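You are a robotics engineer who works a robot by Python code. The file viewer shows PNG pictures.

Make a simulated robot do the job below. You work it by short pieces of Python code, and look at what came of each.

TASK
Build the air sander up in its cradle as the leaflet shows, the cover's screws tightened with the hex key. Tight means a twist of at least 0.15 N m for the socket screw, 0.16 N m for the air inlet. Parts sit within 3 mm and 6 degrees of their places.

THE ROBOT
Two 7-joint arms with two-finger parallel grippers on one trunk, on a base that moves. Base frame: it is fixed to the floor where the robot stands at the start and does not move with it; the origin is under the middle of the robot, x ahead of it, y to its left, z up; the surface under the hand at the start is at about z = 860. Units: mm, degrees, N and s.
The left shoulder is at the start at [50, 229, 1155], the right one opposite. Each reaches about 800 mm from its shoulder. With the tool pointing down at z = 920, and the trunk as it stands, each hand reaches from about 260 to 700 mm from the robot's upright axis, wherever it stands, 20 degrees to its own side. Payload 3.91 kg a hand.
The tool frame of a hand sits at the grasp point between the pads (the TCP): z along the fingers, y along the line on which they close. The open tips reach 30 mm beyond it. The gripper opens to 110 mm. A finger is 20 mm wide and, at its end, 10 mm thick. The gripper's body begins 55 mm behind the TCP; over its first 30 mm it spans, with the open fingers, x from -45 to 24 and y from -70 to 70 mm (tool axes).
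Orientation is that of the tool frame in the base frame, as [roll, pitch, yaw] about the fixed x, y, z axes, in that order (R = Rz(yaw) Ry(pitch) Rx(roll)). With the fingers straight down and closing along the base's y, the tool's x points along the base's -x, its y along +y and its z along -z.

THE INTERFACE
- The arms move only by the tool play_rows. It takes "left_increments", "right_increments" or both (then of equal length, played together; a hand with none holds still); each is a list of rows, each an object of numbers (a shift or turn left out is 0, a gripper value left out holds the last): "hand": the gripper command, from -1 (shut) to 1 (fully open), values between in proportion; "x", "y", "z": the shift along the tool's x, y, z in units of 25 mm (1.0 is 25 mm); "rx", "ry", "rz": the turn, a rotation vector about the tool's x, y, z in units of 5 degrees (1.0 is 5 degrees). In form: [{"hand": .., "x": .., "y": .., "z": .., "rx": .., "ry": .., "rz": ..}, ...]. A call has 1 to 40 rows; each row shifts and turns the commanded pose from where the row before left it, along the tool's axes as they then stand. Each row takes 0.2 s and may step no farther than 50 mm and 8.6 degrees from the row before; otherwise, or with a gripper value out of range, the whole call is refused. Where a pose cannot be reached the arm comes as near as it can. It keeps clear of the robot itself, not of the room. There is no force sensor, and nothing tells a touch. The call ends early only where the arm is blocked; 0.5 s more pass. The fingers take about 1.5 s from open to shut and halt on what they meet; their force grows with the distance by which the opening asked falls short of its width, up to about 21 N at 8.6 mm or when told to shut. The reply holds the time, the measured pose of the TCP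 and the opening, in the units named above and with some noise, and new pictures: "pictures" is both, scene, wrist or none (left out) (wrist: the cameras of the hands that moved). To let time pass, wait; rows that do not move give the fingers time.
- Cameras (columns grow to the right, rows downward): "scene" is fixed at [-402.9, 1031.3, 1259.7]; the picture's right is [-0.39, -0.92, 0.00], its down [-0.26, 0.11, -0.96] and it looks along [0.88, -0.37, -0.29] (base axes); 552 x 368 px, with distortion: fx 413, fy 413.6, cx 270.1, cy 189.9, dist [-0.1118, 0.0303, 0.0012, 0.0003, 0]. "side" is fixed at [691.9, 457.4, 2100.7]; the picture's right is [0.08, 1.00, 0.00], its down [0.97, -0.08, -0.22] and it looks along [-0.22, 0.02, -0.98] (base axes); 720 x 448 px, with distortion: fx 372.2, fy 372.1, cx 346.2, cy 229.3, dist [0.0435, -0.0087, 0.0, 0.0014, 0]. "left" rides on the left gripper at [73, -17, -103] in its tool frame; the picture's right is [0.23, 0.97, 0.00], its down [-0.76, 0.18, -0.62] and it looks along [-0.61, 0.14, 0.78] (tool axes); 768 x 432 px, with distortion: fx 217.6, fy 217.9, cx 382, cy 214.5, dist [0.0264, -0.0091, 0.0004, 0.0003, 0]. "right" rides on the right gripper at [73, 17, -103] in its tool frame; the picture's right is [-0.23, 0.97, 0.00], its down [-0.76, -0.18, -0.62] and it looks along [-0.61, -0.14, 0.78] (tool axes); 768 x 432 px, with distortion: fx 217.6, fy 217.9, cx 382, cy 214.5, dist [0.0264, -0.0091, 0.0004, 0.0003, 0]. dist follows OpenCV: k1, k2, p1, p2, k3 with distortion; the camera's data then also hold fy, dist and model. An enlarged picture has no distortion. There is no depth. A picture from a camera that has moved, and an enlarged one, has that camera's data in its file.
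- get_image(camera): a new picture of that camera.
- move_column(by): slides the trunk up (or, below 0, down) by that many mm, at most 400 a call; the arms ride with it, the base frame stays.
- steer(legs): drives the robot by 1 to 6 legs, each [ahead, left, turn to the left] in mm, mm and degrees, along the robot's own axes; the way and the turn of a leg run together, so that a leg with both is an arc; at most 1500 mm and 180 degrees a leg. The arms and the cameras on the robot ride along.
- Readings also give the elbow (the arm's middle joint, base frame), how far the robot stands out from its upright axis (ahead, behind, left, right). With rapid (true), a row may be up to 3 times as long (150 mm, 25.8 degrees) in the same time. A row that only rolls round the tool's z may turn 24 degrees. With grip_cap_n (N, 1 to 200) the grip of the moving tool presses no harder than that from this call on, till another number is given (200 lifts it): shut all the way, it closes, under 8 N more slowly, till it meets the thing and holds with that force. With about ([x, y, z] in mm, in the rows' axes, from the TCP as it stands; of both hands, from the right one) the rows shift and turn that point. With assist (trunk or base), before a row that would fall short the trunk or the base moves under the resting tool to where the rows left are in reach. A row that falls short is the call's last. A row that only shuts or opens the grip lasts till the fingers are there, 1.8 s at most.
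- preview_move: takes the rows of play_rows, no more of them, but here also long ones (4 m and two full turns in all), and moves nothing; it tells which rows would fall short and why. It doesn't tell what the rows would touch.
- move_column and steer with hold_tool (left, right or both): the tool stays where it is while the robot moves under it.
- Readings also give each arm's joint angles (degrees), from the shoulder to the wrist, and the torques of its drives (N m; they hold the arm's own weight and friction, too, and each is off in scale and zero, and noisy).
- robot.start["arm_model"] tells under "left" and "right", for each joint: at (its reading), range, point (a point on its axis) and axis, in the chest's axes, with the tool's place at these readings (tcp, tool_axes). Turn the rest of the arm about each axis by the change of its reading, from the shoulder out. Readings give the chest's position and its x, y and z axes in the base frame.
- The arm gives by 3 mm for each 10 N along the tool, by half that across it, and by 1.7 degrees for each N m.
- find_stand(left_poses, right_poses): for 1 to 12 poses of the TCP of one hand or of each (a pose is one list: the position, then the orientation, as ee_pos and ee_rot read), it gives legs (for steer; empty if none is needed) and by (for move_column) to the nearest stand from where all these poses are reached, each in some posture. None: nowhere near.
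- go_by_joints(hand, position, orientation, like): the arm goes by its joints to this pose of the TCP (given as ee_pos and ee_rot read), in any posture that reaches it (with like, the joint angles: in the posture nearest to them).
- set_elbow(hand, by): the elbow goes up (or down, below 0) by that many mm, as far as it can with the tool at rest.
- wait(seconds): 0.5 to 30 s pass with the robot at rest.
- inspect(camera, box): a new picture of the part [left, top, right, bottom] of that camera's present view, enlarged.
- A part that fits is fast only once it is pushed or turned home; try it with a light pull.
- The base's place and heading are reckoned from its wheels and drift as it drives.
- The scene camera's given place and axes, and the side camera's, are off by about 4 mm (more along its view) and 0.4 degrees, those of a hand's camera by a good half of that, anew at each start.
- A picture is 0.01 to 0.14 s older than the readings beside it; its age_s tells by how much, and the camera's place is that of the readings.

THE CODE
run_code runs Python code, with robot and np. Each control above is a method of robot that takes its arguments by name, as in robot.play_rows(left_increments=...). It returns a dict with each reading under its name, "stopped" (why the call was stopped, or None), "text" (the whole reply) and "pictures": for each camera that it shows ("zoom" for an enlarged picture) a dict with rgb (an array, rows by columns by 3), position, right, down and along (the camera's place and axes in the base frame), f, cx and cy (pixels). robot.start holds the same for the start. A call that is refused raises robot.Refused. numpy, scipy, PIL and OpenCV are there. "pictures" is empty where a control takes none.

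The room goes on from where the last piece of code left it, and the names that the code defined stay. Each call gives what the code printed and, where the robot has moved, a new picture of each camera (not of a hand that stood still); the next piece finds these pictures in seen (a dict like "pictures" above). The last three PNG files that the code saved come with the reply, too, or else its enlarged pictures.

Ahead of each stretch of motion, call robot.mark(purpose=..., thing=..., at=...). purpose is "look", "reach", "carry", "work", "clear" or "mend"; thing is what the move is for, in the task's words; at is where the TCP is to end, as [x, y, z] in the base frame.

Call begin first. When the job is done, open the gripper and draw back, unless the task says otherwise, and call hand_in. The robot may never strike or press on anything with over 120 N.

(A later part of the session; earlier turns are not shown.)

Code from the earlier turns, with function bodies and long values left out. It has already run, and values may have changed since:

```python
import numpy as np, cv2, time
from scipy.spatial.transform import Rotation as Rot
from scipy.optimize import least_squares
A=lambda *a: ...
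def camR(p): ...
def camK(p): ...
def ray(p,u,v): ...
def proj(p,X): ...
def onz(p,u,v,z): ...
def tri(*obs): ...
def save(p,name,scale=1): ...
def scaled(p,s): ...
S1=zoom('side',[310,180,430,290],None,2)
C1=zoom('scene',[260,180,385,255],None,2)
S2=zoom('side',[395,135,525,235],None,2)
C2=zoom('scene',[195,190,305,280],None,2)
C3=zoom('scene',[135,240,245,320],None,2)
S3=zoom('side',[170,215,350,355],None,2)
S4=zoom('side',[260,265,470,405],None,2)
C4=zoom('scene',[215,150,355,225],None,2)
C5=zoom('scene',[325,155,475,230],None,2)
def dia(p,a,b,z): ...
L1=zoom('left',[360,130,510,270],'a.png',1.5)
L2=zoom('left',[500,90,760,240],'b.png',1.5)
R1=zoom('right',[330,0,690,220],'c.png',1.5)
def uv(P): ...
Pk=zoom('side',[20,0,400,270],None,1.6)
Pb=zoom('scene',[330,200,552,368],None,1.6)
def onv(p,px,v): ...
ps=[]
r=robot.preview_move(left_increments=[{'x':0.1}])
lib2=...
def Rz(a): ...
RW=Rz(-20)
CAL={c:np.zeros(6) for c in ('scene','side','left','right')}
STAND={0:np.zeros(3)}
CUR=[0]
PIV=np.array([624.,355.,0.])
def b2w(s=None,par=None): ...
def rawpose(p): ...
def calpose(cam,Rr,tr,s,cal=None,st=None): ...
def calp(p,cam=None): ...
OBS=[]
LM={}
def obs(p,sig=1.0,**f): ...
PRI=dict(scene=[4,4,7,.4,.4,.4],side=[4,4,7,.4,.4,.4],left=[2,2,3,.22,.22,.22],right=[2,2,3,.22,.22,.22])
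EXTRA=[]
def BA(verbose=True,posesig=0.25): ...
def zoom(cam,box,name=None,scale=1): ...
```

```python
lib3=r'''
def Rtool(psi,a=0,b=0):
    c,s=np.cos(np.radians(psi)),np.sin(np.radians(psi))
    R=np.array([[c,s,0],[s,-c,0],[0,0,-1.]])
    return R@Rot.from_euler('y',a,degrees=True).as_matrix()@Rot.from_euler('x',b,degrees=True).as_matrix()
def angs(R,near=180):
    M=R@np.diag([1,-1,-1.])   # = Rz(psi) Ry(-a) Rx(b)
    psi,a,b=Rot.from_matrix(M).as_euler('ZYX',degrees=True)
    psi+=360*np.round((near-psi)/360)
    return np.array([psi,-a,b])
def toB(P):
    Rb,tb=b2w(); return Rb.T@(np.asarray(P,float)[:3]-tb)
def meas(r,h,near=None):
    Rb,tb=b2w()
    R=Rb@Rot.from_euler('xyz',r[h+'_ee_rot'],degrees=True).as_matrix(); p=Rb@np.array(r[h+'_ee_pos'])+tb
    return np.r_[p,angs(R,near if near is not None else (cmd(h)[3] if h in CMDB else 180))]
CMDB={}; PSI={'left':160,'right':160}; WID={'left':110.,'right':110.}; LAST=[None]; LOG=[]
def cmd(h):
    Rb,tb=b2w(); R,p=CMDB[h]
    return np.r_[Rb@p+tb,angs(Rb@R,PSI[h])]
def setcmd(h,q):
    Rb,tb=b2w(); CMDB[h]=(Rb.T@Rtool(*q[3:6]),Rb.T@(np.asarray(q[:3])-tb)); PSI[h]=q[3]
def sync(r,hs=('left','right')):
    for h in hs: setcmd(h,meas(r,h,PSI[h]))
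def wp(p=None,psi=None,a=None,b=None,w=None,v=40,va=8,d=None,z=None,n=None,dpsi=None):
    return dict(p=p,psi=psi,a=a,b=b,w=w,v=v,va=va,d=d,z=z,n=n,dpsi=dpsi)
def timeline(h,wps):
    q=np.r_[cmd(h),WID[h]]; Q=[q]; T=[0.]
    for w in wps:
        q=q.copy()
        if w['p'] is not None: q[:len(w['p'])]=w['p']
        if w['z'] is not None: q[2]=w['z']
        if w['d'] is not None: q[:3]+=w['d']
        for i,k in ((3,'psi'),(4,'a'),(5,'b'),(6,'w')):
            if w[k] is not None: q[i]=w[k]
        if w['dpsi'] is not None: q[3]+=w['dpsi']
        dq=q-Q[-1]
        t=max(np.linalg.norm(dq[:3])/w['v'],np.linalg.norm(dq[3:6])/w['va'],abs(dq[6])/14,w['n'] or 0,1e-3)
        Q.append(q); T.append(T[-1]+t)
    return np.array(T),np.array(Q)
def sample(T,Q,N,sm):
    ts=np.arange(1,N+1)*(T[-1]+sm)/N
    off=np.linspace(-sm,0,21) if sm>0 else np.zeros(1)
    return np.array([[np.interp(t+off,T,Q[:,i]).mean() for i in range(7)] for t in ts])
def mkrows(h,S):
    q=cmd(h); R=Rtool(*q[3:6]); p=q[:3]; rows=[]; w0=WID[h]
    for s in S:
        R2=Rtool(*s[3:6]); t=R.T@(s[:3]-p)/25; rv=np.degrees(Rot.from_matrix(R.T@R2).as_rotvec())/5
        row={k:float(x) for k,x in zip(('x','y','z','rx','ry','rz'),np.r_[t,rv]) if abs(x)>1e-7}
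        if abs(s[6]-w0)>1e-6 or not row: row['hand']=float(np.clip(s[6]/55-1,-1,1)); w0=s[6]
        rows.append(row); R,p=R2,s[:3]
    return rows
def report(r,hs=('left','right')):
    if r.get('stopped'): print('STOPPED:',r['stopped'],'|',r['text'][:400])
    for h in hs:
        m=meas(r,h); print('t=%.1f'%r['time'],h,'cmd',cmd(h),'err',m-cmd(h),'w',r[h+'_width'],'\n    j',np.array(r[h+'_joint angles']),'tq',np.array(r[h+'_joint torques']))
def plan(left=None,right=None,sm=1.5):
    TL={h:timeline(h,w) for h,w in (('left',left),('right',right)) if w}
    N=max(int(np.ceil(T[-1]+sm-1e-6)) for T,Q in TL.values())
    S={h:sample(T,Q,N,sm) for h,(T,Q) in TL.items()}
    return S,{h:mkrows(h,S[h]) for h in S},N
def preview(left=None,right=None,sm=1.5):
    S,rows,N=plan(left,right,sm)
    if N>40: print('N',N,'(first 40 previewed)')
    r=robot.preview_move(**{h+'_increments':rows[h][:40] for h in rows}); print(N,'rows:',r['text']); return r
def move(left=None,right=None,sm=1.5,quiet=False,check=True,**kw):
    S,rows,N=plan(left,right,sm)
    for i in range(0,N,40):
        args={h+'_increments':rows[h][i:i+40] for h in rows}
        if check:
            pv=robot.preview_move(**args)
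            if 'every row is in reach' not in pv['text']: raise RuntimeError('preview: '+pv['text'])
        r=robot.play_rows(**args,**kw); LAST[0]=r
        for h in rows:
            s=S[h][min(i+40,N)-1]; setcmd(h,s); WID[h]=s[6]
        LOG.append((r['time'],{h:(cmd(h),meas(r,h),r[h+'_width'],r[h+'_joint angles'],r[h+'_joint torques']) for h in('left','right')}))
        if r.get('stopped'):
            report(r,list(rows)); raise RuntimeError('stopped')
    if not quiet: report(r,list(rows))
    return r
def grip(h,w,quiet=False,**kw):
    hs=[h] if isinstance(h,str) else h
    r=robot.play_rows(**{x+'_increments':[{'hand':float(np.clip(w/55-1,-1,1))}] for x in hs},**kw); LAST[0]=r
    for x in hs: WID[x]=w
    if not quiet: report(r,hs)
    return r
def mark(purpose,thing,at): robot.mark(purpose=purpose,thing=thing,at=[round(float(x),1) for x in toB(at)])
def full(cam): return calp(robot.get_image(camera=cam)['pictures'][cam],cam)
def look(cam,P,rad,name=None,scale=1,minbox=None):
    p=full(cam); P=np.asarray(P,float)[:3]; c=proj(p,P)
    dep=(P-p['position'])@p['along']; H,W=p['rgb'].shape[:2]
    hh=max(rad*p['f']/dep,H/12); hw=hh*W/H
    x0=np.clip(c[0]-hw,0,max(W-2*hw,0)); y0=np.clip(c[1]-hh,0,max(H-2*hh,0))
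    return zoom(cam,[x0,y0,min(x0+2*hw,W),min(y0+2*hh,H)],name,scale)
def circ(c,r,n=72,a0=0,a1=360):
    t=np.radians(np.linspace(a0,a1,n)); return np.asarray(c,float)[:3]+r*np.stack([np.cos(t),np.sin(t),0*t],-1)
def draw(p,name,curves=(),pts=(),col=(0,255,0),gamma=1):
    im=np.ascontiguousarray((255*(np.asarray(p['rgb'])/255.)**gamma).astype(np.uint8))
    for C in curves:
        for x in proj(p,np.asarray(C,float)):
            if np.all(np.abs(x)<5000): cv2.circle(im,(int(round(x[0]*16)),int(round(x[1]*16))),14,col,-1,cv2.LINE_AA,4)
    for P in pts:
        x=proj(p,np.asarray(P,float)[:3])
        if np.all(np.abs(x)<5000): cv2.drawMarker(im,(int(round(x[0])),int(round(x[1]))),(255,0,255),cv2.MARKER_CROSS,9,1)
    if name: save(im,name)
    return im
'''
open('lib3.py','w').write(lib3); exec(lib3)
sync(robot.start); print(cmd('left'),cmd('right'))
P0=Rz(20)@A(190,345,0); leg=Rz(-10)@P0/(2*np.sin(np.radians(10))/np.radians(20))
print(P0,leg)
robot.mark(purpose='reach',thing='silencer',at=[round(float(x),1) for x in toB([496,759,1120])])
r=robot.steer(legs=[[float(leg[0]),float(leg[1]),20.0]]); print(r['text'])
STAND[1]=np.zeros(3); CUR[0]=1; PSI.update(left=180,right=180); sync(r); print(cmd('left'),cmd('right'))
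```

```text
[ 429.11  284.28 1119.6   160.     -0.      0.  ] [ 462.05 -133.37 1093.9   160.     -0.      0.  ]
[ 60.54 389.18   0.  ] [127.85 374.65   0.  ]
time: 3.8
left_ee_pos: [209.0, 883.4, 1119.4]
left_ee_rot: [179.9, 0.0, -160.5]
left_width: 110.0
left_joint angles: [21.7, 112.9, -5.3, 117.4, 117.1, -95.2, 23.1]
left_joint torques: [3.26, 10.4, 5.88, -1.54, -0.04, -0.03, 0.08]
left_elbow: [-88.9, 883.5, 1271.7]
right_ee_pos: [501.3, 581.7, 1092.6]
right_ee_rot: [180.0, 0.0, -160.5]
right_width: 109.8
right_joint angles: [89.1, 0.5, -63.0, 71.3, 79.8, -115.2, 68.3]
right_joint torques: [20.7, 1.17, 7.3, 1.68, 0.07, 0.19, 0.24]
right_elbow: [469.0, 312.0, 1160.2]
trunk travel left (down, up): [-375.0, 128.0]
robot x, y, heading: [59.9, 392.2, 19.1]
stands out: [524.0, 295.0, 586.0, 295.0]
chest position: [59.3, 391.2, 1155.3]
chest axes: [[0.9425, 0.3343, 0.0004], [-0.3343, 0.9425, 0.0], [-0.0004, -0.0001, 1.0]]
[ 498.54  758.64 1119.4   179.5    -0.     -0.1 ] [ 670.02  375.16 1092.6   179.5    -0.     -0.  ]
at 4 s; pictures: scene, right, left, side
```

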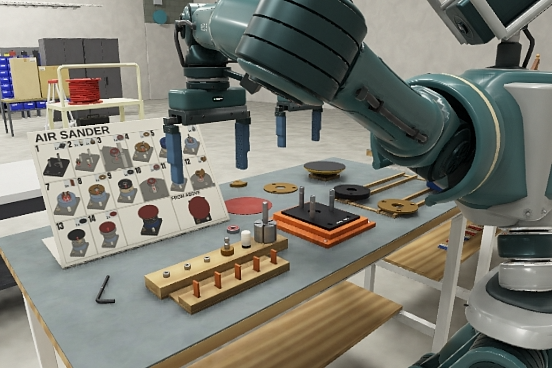

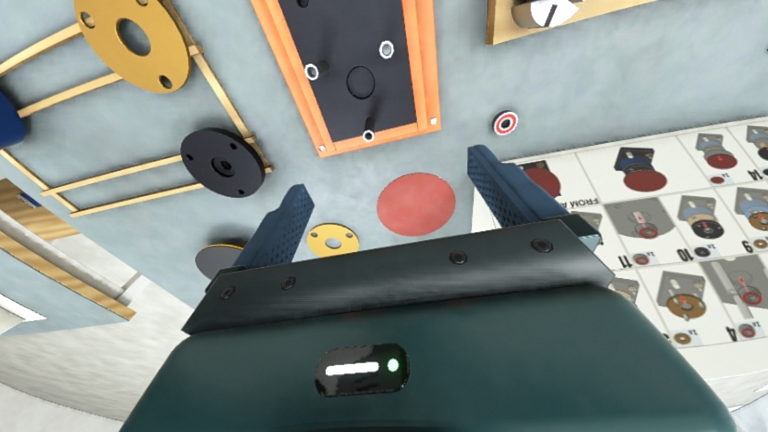

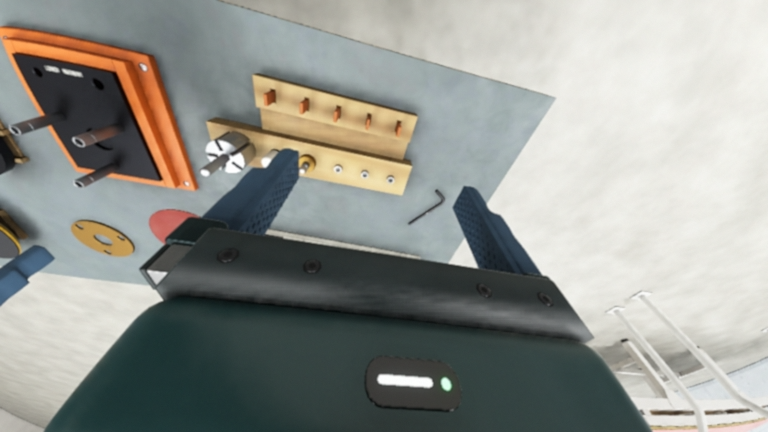

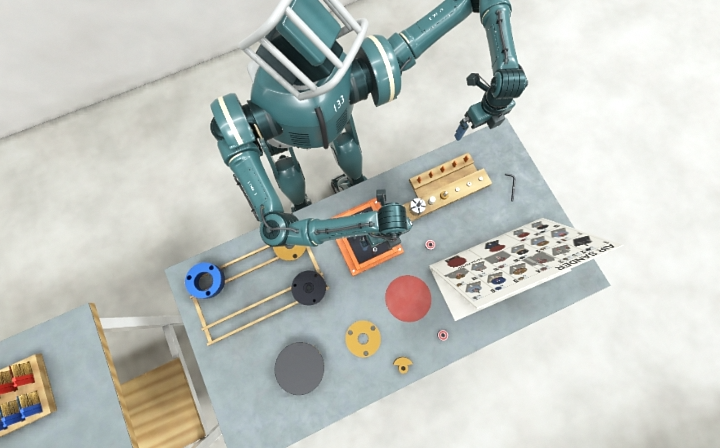

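```python
L3=zoom('left',[190,60,450,230],None,1.5)
L4=zoom('left',[0,20,220,200],None,1.5)
R2=zoom('right',[270,0,540,170],None,1.5)
pts=list(LM.values())
draw(L3,'a.png',pts=pts); draw(L4,'b.png',pts=pts); draw(R2,'c.png',pts=pts)
for h,p in (('left',L3),('right',R2)):
    q=meas(r,h); R=Rtool(*q[3:]); Rr,tr=p['raw']; print(h, R.T@(RW@tr-q[:3]), (R.T@RW@Rr).T.ravel())
```

```text
left [  72.3   -15.27 -101.73] [ 0.23  0.97  0.   -0.76  0.18 -0.62 -0.61  0.14  0.78]
right [  74.98   19.23 -104.4 ] [-0.23  0.97  0.   -0.76 -0.18 -0.62 -0.61 -0.14  0.78]
at 4 s; pictures: a.png, b.png, c.png
```

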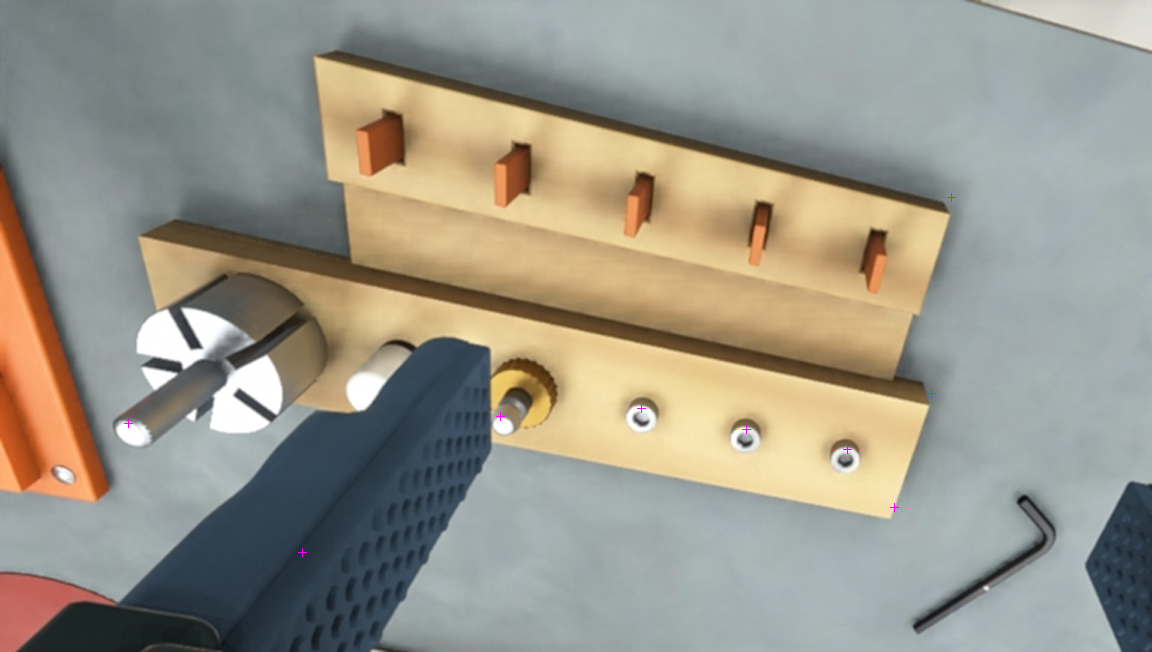

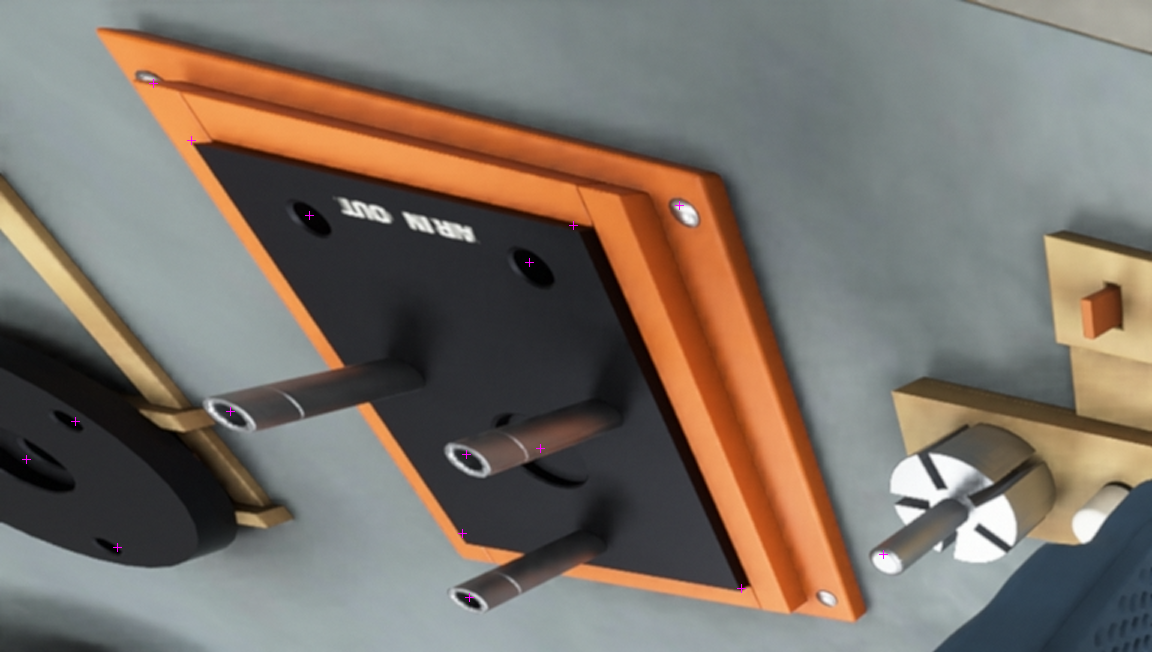

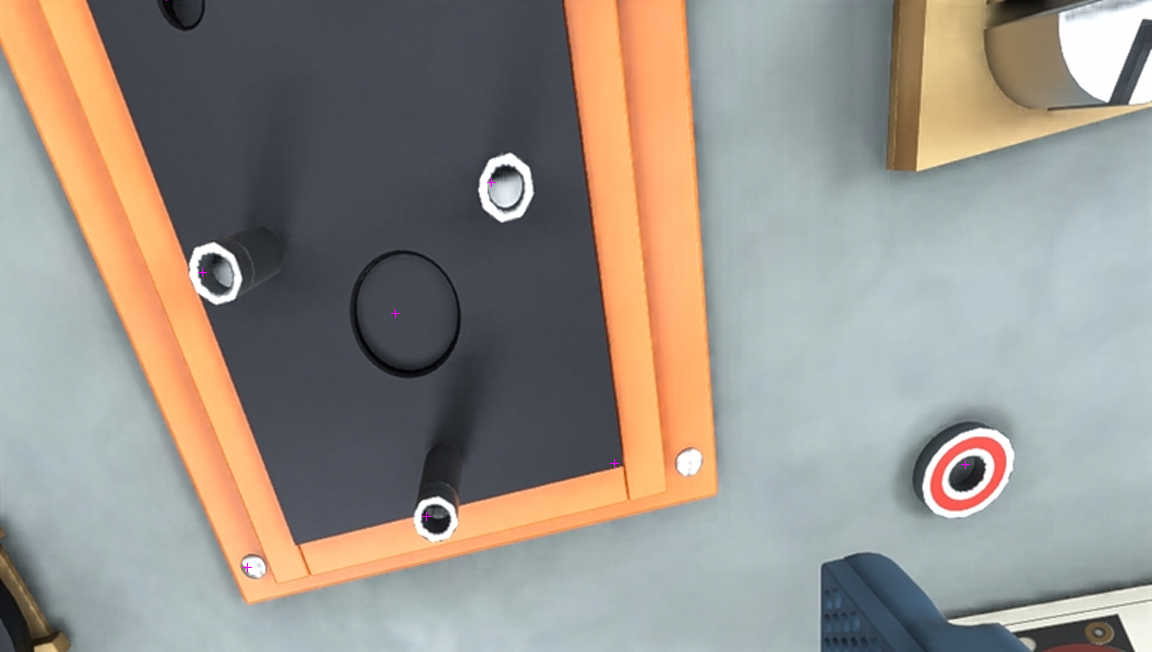

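```python
print(L3['raw'][1],R2['raw'][1],np.linalg.norm(L3['raw'][1]-R2['raw'][1]),np.linalg.norm(L1['raw'][1]-R1['raw'][1]))
print(L1['raw'][0].T@(R1['raw'][1]-L1['raw'][1]), L3['raw'][0].T@(R2['raw'][1]-L3['raw'][1]))
print(np.degrees(Rot.from_matrix((L1['raw'][0].T@R1['raw'][0]).T@(L3['raw'][0].T@R2['raw'][0])).as_rotvec()))
print({k:v['position'] for k,v in r['pictures'].items()},{k:v['position'] for k,v in seen.items()})
obs(L3,1.2,rot=(132,431),inl=(504,426),s1=(641,417),s2=(745,438),s3=(845,458),rkA=(929,404),rkB=(891,518),rkC=(949,212),sFL=(63,474))
obs(L4,1.2,pA=(468,459),pB=(229,414),pC=(468,599),hin=(531,267),hout=(309,218),sNL=(684,212),sFL=(827,598),rot=(885,561),cNL=(580,229),cNR=(193,145),cva=(67,420),cvc=(108,546))
obs(R2,1.2,pA=(506,187),pB=(216,273),pC=(436,518),pocket=(405,314),sFL=(689,462),sFR=(253,566),b1=(967,471),cFL=(623,466))
BA(2)
```

```text
[ 146.   844.7 1221.1] [ 424.2  574.8 1197. ] 388.3581594353336 390.7675267982231
[-379.63   54.9    74.63] [-377.25   54.49   74.42]
[-0.01  0.07  0.11]
{'scene': array([-402.9, 1031.3, 1259.7])} {'scene': array([-402.9, 1031.3, 1259.7]), 'right': array([ 424.2,  574.8, 1197. ]), 'left': array([ 146. ,  844.7, 1221.1]), 'side': array([ 691.9,  457.4, 2100.7])}
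scene [-1.44  3.19  2.86 -0.46 -0.2   0.24] +- [2.69 2.42 4.23 0.12 0.12 0.1 ]
side [ 4.51 -1.63  5.01 -0.34 -0.05 -0.09] +- [2.47 2.99 4.11 0.15 0.1  0.12]
left [-0.75 -1.03 -1.02  0.01  0.03  0.12] +- [1.45 1.52 1.92 0.13 0.09 0.1 ]
right [-0.12  1.96 -0.75  0.02 -0.01  0.14] +- [1.63 1.68 2.05 0.16 0.12 0.12]
stands {0: array([0., 0., 0.]), 1: array([-1.52, -2.64,  0.46])} rms 0.48971669614158847
('left', 0, (np.float64(233.0), np.float64(399.0), np.float64(1221.2))) [-0.18 -0.05 -0.02  0.   -0.04 -0.01]
('left', 1, (np.float64(146.0), np.float64(844.7), np.float64(1221.1))) [ 0.16  0.04  0.01 -0.    0.04  0.01]
('right', 0, (np.float64(406.0), np.float64(49.5), np.float64(1196.3))) [ 0.16 -0.01 -0.02  0.01  0.01  0.01]
('right', 1, (np.float64(424.2), np.float64(574.8), np.float64(1197.0))) [-0.16  0.04  0.01 -0.01 -0.01 -0.01]
b1 [726.45 542.5  871.91] [2.41 2.28 2.47]
cFL [688.82 416.81 893.2 ] [2.27 1.94 2.4 ]
cNL [529.25 416.69 893.32] [1.96 1.82 2.33]
cNR [529.73 297.59 893.38] [1.94 1.61 2.35]
cv [688.54 118.27 888.86] [2.31 1.68 2.49]
cva [663.1  154.81 888.15] [2.22 1.64 2.43]
cvb [663.28  81.39 888.07] [2.27 1.69 2.49]
cvc [733.7  118.43 888.77] [2.42 1.71 2.47]
cw [1034.34  285.51  874.34] [3.39 2.17 2.85]
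cy1 [ 504.25 -134.94  913.13] [2.08 2.02 2.49]
cy2 [ 504.28 -208.51  912.59] [2.16 2.28 2.54]
cy3 [ 574.65 -171.44  912.99] [2.25 2.16 2.52]
g1 [529.15 118.01 878.8 ] [1.98 1.6  2.44]
g1a [503.69 155.26 878.52] [1.97 1.63 2.46]
g1b [503.9   80.81 878.03] [1.95 1.62 2.45]
g1c [574.5  118.07 877.94] [2.06 1.62 2.46]
g2 [904.45 210.36 866.54] [2.96 1.92 2.71]
g2a [888.91 252.32 866.86] [2.89 1.93 2.69]
g2b [870.58 180.96 867.09] [2.85 1.87 2.68]
g2c [948.2  199.33 867.15] [3.11 1.99 2.79]
hin [546.71 393.2  893.45] [1.98 1.78 2.33]
hout [547.06 321.46 893.59] [1.97 1.65 2.35]
inl [598.27 656.04 921.35] [2.17 2.52 2.26]
pA [602.67 394.1  949.24] [2.02 1.8  2.19]
pB [602.81 320.66 949.3 ] [2.01 1.67 2.21]
pC [673.3  357.4  949.22] [2.16 1.79 2.23]
pocket [628.33 357.47 893.84] [2.12 1.76 2.38]
rkA [567.95 825.13 885.87] [2.32 3.08 2.37]
rkB [626.92 825.61 886.38] [2.41 3.12 2.39]
rkC [493.15 809.88 879.99] [2.24 2.98 2.38]
rot [598.02 551.69 971.45] [2.05 2.19 2.13]
s1 [597.71 705.93 893.81] [2.23 2.69 2.34]
s2 [597.41 750.66 893.99] [2.28 2.84 2.35]
s3 [597.57 795.33 893.77] [2.32 2.99 2.35]
sFL [698.18 442.12 874.78] [2.3  2.01 2.46]
sFR [698.33 272.96 875.54] [2.31 1.73 2.53]
sNL [518.87 441.85 874.46] [1.97 1.88 2.38]
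sNR [518.93 272.02 874.4 ] [1.95 1.59 2.42]
at 4 s; pictures: none, as the robot has not moved
```

```python
def toolpts(h,P,q=None):
    q=cmd(h) if q is None else q
    return q[:3]+np.asarray(P,float)@Rtool(*q[3:6]).T
def sheet(ims,name,cols=2):
    ims=[np.asarray(i['rgb'] if isinstance(i,dict) else i).astype(np.uint8) for i in ims]
    H=max(i.shape[0] for i in ims); W=max(i.shape[1] for i in ims); rows=-(-len(ims)//cols)
    S=np.zeros((rows*H,cols*W,3),np.uint8)
    for k,i in enumerate(ims): S[k//cols*H:k//cols*H+i.shape[0],k%cols*W:k%cols*W+i.shape[1]]=i
    save(S,name)
FL1=zoom('left',[220,135,348,207]); FL2=zoom('left',[420,170,548,242])
FR1=zoom('right',[230,170,358,242]); FR2=zoom('right',[440,135,568,207])
cor=[[sx*10,sy*55,z] for sx in(-1,1) for sy in (-1,1) for z in (30,20,10)]
sheet([draw(p,None,pts=toolpts(h,cor),gamma=0.7) for h,p in (('left',FL1),('left',FL2),('right',FR1),('right',FR2))],'a.png')
FS=zoom('scene',[150,110,270,195],None,2); draw(FS,'b.png',pts=toolpts('left',cor),gamma=0.7)
```

```text
at 4 s; pictures: a.png, b.png
```

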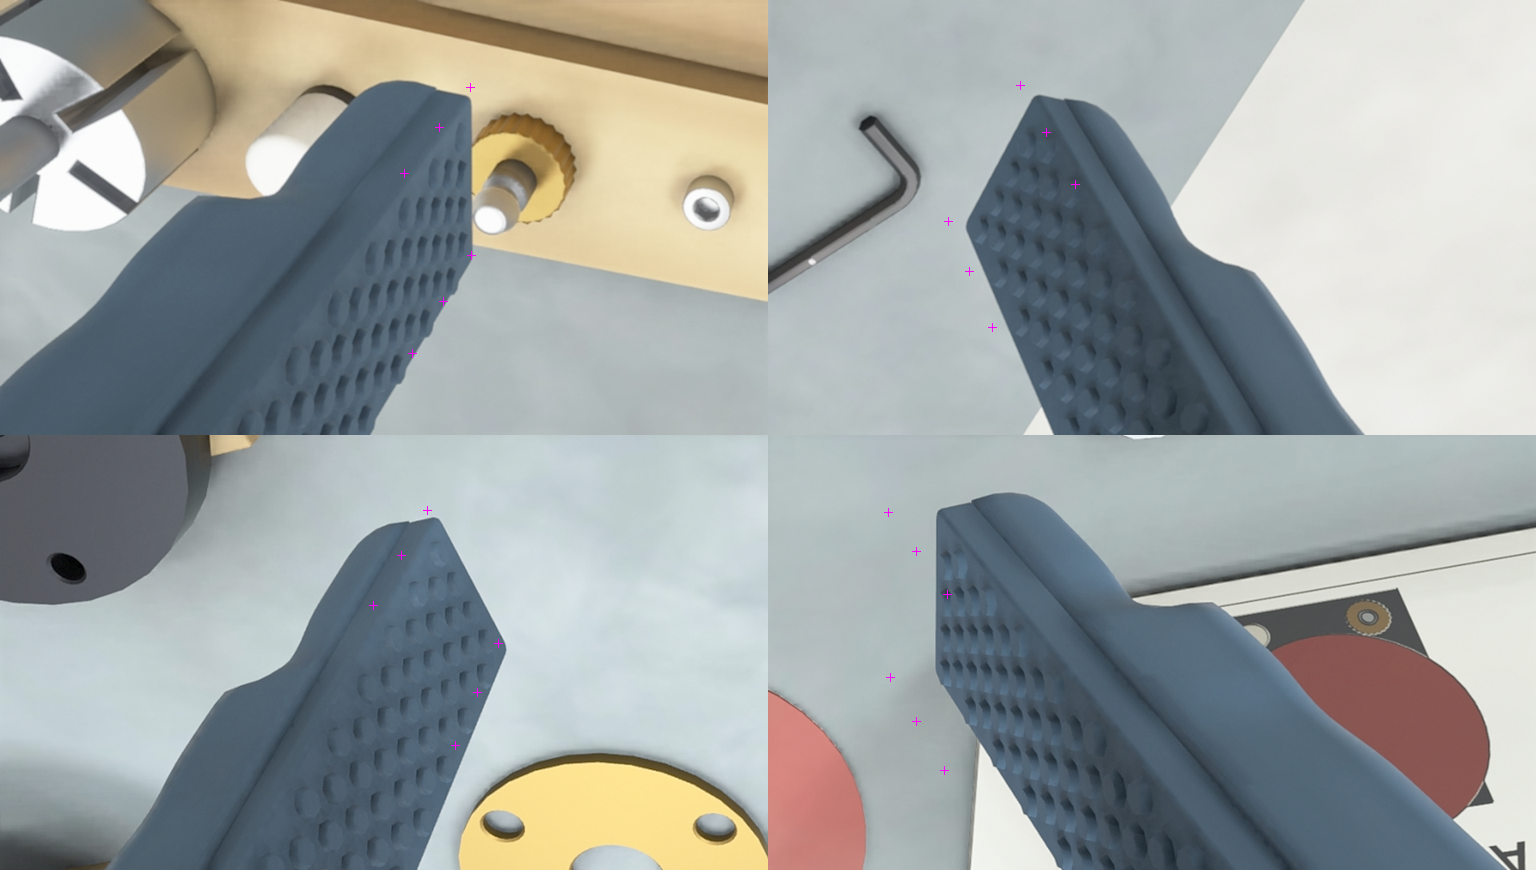

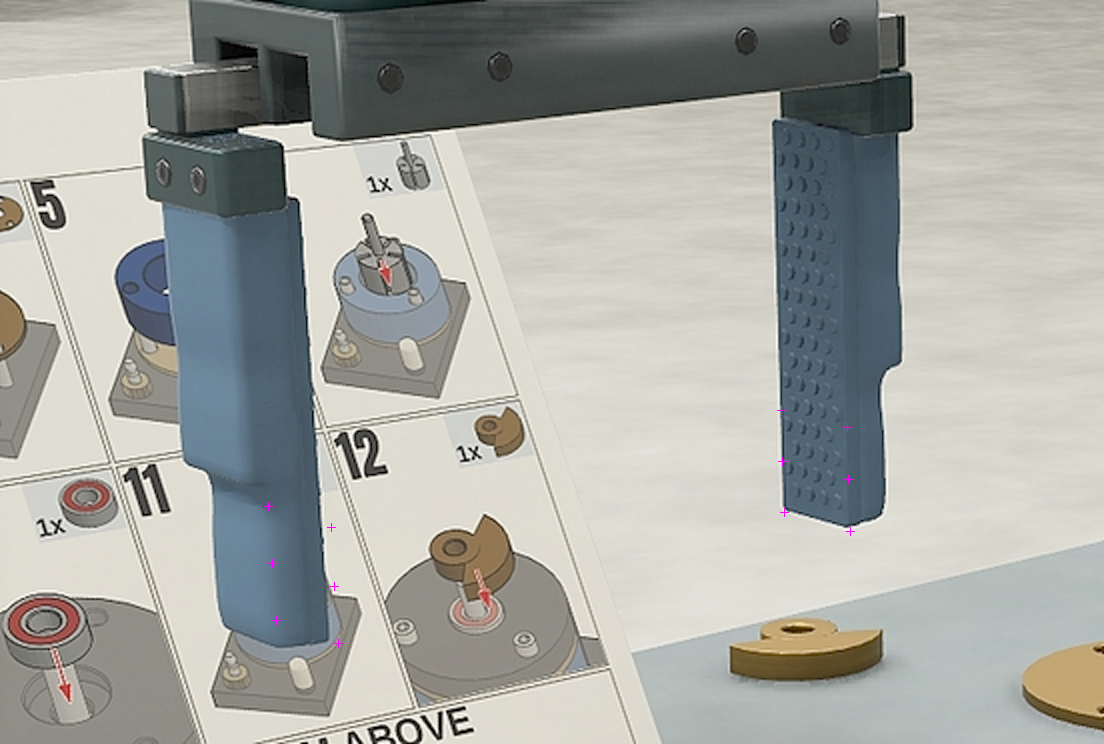

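```python
lib4=r'''
from scipy.ndimage import map_coordinates, gaussian_filter
def _nom(s):
    al=A(-0.6071,0.1427*s,0.7817); ri=A(0.2288*s,0.9735,0); al/=np.linalg.norm(al); ri-=al*(ri@al); ri/=np.linalg.norm(ri)
    return np.array([ri,np.cross(al,ri),al]).T, A(73,-17*s,-103)
NOM={'left':_nom(1),'right':_nom(-1)}
def HE(h,c=None):
    c=CAL[h] if c is None else c; R,t=NOM[h]
    return R@Rot.from_rotvec(np.radians(c[3:])).as_matrix(), t+R@c[:3]
def toolof(p):
    Rh,th=HE(p['cam']); R=camR(p).T@Rh.T
    return np.r_[p['position']-R@th,angs(R,PSI[p['cam']])]
def setpose(p,q):
    p=dict(p); Rh,th=HE(p['cam']); R=Rtool(*q[3:6]); p['position']=q[:3]+R@th; p['right'],p['down'],p['along']=(R@Rh).T; return p
def nudge(p,e):
    p=dict(p); R=camR(p).T; p['position']=p['position']+e[:3]
    p['right'],p['down'],p['along']=(Rot.from_rotvec(np.radians(e[3:6])).as_matrix()@R).T; return p
def samepose(p,q):
    p=dict(p)
    for k in('position','right','down','along'): p[k]=q[k]
    return p
def handmask(p,h,q,w,pad=4):
    m=np.zeros(p['rgb'].shape[:2],np.uint8); R=Rtool(*q[3:6])
    boxes=[((-10,10),(s*w/2,s*(w/2+10)),(0,30)) for s in(-1,1)]+[((-10.5,10.5),(s*w/2,s*(w/2+15.5)),(-62,3)) for s in(-1,1)]+[((-24,24),(-62,62),(-80,-55))]
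    for b in boxes:
        X=q[:3]+np.array([[x,y,z] for x in b[0] for y in b[1] for z in b[2]])@R.T
        if np.min((X-p['position'])@p['along'])<5: continue
        cv2.fillConvexPoly(m,cv2.convexHull(np.clip(proj(p,X),-20000,20000).astype(np.int32)),1)
    return cv2.dilate(m,np.ones((2*pad+1,2*pad+1),np.uint8))
def cC(c,r,a0=0,a1=360,n=48,R=None):
    t=np.radians(a0+(a1-a0)*(np.arange(n)+.5)/n); X=r*np.stack([np.cos(t),np.sin(t),0*t],-1); T=np.stack([-np.sin(t),np.cos(t),0*t],-1)
    if R is not None: X=X@R.T; T=T@R.T
    return X+np.asarray(c,float)[:3],T
def cL(a,b,n=20):
    a,b=np.asarray(a,float),np.asarray(b,float); s=(np.arange(n)[:,None]+.5)/n
    return a+(b-a)*s,np.tile((b-a)/np.linalg.norm(b-a),(n,1))
def bearing(p,c): d=p['position']-np.asarray(c,float)[:3]; return np.degrees(np.arctan2(d[1],d[0]))
def cNear(p,c,r,half=80,n=30,R=None): b=bearing(p,c); return cC(c,r,b-half,b+half,n,R)
def cFar(p,c,r,half=80,n=30,R=None): b=bearing(p,c)+180; return cC(c,r,b-half,b+half,n,R)
def cSil(p,a,b,r,n=12):
    a,b=np.asarray(a,float),np.asarray(b,float); ax=(b-a)/np.linalg.norm(b-a); d=p['position']-a; d-=ax*(d@ax); D=np.linalg.norm(d); d/=D
    e=np.cross(ax,d); c=r/D; s=np.sqrt(max(1-c*c,1e-6))
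    return [cL(a+r*(c*d+k*s*e),b+r*(c*d+k*s*e),n) for k in(-1,1)]
def prep(p):
    if 'G' not in p or p['G'].shape[:2]!=p['rgb'].shape[:2]:
        p['G']=gaussian_filter(np.sqrt(np.asarray(p['rgb'],float)+6)*16,(1,1,0))
    return p['G']
def findedges(p,X,T,S,thr=2.0):
    G=prep(p); x=proj(p,X); t=proj(p,X+0.05*T)-x; t/=np.linalg.norm(t,axis=1)[:,None]+1e-12; n=np.stack([-t[:,1],t[:,0]],1)
    s=np.arange(-S-1,S+1.01,0.5); k=np.array([-2,-1,0,1,2.])
    P=x[:,None,None,:]+s[None,:,None,None]*n[:,None,None,:]+k[None,None,:,None]*t[:,None,None,:]
    pr=np.stack([map_coordinates(G[...,c],[P[...,1],P[...,0]],order=1,mode='nearest').mean(2) for c in range(3)],-1)
    g=np.linalg.norm(pr[:,2:]-pr[:,:-2],axis=2)/np.sqrt(3); ss=s[1:-1]
    pk=(g[:,1:-1]>=g[:,2:])&(g[:,1:-1]>=g[:,:-2]); sc=np.where(pk,np.sqrt(g[:,1:-1])*np.exp(-.5*(ss[1:-1]/(0.8*S))**2),0)
    i=sc.argmax(1)+1; I=np.arange(len(X)); a,b,c=g[I,i-1],g[I,i],g[I,i+1]
    off=ss[i]+0.25*(a-c)/np.minimum(a-2*b+c,-1e-9); H,W=G.shape[:2]
    ok=(sc.max(1)>0)&(b>thr)&(x[:,0]>3)&(x[:,0]<W-4)&(x[:,1]>3)&(x[:,1]<H-4)
    if p.get('mask') is not None:
        ok&=p['mask'][np.clip(x[:,1].astype(int),0,H-1),np.clip(x[:,0].astype(int),0,W-1)]==0
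    return x+off[:,None]*n,n,ok
def cat(cs): return np.concatenate([c[0] for c in cs]),np.concatenate([c[1] for c in cs])
def fit(model,x0,pics,sig,S=(10,6,3,2.5),pose=None,thr=2.0,verbose=True):
    # model(x,p)->list of curves; pose(x,p)->p optional
    x0=np.asarray(x0,float); x=x0.copy(); sig=np.asarray(sig,float)*np.ones(len(x0))
    for p in pics: prep(p)
    P=lambda x:[pose(x,p) if pose else p for p in pics]
    for s in S:
        E=[findedges(p,*cat(model(x,p)),s,thr) for p in P(x)]
        def f(x):
            return np.concatenate([np.sum((proj(p,cat(model(x,p))[0])-e)*n,1)[ok] for p,(e,n,ok) in zip(P(x),E)]+[(x-x0)/sig])
        res=least_squares(lambda d:f(x+d),np.zeros(len(x)),loss='cauchy',f_scale=max(s/4,0.8),x_scale=np.minimum(sig,1),diff_step=None); x=x+res.x
    r=res.fun[:-len(x)]; sd=np.sqrt(np.diag(np.linalg.pinv(res.jac.T@res.jac)))*2
    if verbose: print('fit',x,'+-',sd,'| n',len(r),'of',sum(len(e[2]) for e in E),'inl %.2f'%np.mean(np.abs(r)<1),'med %.2f'%np.median(np.abs(r)))
    return x
def show(model,x,p,gamma=0.8,extra=()): return draw(p,None,curves=[cat(model(x,p))[0]]+list(extra),gamma=gamma)
def crop(im,c,w,h,s=1):
    H,W=im.shape[:2]; w=min(w,W); h=min(h,H); x=int(np.clip(c[0]-w/2,0,W-w)); y=int(np.clip(c[1]-h/2,0,H-h)); im=im[y:y+h,x:x+w]
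    return cv2.resize(im,None,fx=s,fy=s,interpolation=cv2.INTER_CUBIC) if s!=1 else im
def cropp(p,P,w,h,s=1):
    c=proj(p,np.asarray(P,float)[:3]); H,W=p['rgb'].shape[:2]; w=min(w,W); h=min(h,H); x=int(np.clip(c[0]-w/2,0,W-w)); y=int(np.clip(c[1]-h/2,0,H-h))
    q=dict(p); q['rgb']=p['rgb'][y:y+h,x:x+w]; q['cx']=p['cx']-x; q['cy']=p['cy']-y; q.pop('G',None); q.pop('mask',None)
    return scaled(q,s) if s!=1 else q
'''
open('lib4.py','w').write(lib4); exec(lib4)
FING=[]
def fobs(p,X,px):
    o,d=ray(p,*px); c=camR(p)@d; FING.append((p['cam'],A(X),c[:2]/c[2]))
fobs(FL1,(9.7,-55,29.7),(471,97)); fobs(FL1,(-9.7,-55,29.7),(472,258)); fobs(FL2,(9.7,55,29.7),(269,95)); fobs(FL2,(-9.7,55,29.7),(198,227))
fobs(FR1,(9.7,-54.9,29.7),(437,82)); fobs(FR1,(-9.7,-54.9,29.7),(507,216)); fobs(FR2,(9.7,54.9,29.7),(169,74)); fobs(FR2,(-9.7,54.9,29.7),(168,235))
def exF(L,cal):
    out=[]
    for h,X,xy in FING:
        R,t=HE(h,cal[h]); q=R.T@(X-t); out+=list((q[:2]/q[2]-xy)*q[2]/0.3)
    return np.array(out)
EXTRA.append(exF)
import re
exec(lib2[lib2.index('def BA'):].replace('posesig=0.25','posesig=0.8').replace('[0.04]*3','[0.08]*3'))
BA(2); print(exF(None,CAL)*0.3); print(HE('left')[1],HE('right')[1])
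```

```text
scene [-4.08  6.29  3.53 -0.48 -0.1   0.26] +- [2.05 1.95 2.54 0.12 0.1  0.11]
side [ 2.94  0.2   6.43 -0.37  0.02  0.02] +- [2.2  2.81 2.33 0.14 0.1  0.09]
left [-0.65 -2.04  2.73  0.03 -0.05  0.22] +- [0.32 0.39 0.39 0.13 0.1  0.08]
right [-1.06 -0.16  2.36 -0.01 -0.11  0.25] +- [0.38 0.45 0.39 0.16 0.12 0.1 ]
stands {0: array([0., 0., 0.]), 1: array([-0.34, -2.54,  0.51])} rms 0.495768602006866
('left', 0, (np.float64(233.0), np.float64(399.0), np.float64(1221.2))) [-0.66 -0.37 -0.48  0.   -0.04 -0.02]
('left', 1, (np.float64(146.0), np.float64(844.7), np.float64(1221.1))) [ 0.24 -0.05 -0.26  0.01  0.03  0.05]
('right', 0, (np.float64(406.0), np.float64(49.5), np.float64(1196.3))) [ 0.58  0.17  0.2   0.   -0.01  0.01]
('right', 1, (np.float64(424.2), np.float64(574.8), np.float64(1197.0))) [-0.12  0.24  0.16 -0.02  0.01 -0.  ]
b1 [728.73 541.8  867.41] [1.41 1.38 1.24]
cFL [690.75 415.86 888.78] [1.27 1.15 1.17]
cNL [530.8  416.05 888.98] [1.05 1.05 1.06]
cNR [531.03 296.67 889.06] [0.99 0.91 1.1 ]
cv [689.79 116.77 884.52] [1.22 0.93 1.32]
cva [664.38 153.42 883.81] [1.15 0.9  1.24]
cvb [664.39  79.9  883.76] [1.19 0.91 1.32]
cvc [735.06 116.83 884.4 ] [1.29 0.95 1.32]
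cw [1036.81  283.62  869.72] [1.96 1.36 1.83]
cy1 [ 504.55 -136.37  908.98] [1.04 1.06 1.47]
cy2 [ 504.43 -210.1   908.4 ] [1.11 1.26 1.56]
cy3 [ 575.02 -173.15  908.78] [1.19 1.17 1.5 ]
g1 [530.08 116.86 874.53] [0.97 0.87 1.25]
g1a [504.63 154.17 874.2 ] [1.02 0.97 1.27]
g1b [504.69  79.67 873.79] [0.95 0.86 1.27]
g1c [575.51 116.82 873.64] [1.04 0.88 1.27]
g2 [906.45 208.54 861.98] [1.68 1.15 1.61]
g2a [890.97 250.61 862.29] [1.64 1.15 1.58]
g2b [872.42 179.16 862.56] [1.6  1.1  1.56]
g2c [950.25 197.42 862.57] [1.77 1.23 1.73]
hin [548.26 392.47 889.11] [1.05 1.02 1.07]
hout [548.45 320.56 889.25] [1.02 0.94 1.09]
inl [600.5  655.84 917.03] [1.28 1.5  1.04]
pA [604.35 393.25 945.  ] [1.06 1.05 0.95]
pB [604.35 319.64 945.08] [1.03 0.93 0.99]
pC [675.06 356.33 944.96] [1.16 1.01 1.02]
pocket [630.01 356.48 889.46] [1.14 1.01 1.14]
rkA [570.45 825.41 881.43] [1.46 1.86 1.17]
rkB [629.57 825.77 881.91] [1.51 1.88 1.2 ]
rkC [495.42 810.25 875.57] [1.4  1.8  1.15]
rot [600.03 551.25 967.27] [1.14 1.27 0.9 ]
s1 [600.04 705.86 889.4 ] [1.35 1.61 1.11]
s2 [599.83 750.7  889.58] [1.39 1.7  1.13]
s3 [600.09 795.48 889.34] [1.44 1.8  1.15]
sFL [700.19 441.21 870.31] [1.3  1.19 1.24]
sFR [699.98 271.65 871.2 ] [1.26 0.99 1.35]
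sNL [520.44 441.29 870.07] [1.06 1.09 1.09]
sNR [520.16 271.06 870.02] [1.01 0.91 1.18]
[ 0.12 -0.17  0.11  0.26 -0.04 -0.12 -0.16  0.06 -0.11 -0.07  0.05 -0.12 -0.03 -0.2   0.    0.38]
[ 72.74 -17.61 -99.59] [  71.93   15.66 -101.06]
at 4 s; pictures: none, as the robot has not moved
```

```python
mark('reach','silencer',(600,605.5,928))
r=move(left=[wp((590,620,1020),psi=100,w=44),wp((600.2,605.5,965),psi=90,w=40,v=25)],
       right=[wp((580,190,1060),psi=180),wp((560,145,1000),v=25)])
def wpic(h,P,rad,scale=1):
    p=look(h,P,rad,None,scale); p['mask']=handmask(p,h,toolof(p),LAST[0][h+'_width']); return p
PL=wpic('left',(600,605,900),70,1.5); PS=look('scene',(600,630,905),45,None,2)
PR=wpic('right',(600,356,905),100,1.5)
draw(PL,'a.png',pts=LM.values()); draw(PS,'b.png',pts=LM.values()); draw(PR,'c.png',pts=LM.values())
print(toolof(PL),toolof(PR))
```

```text
t=7.2 left cmd [600.2 605.5 965.   90.   -0.   -0.1] err [ 1.1   1.06 -0.5  -0.19  0.2  -0.  ] w 40.1 
    j [-45.6 133.1  33.1 114.9 109.8 -60.7 -42.2] tq [ 9.54  4.02  5.24 -0.95 -0.05 -0.13  0.08]
t=7.2 right cmd [ 560.  145. 1000.  180.   -0.   -0.] err [-1.22  1.49  0.6   0.01  0.    0.  ] w 109.8 
    j [ 89.4  54.1 -81.8 123.7  94.  -96.6  69.9] tq [15.08  0.53  7.4  -0.65  0.15  0.04  0.19]
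[600.21 607.06 963.51  89.71   0.34  -0.15] [ 559.07  146.55 1000.28  180.01    0.02   -0.01]
at 7 s; pictures: scene, right, left, side, a.png, b.png, c.png
```

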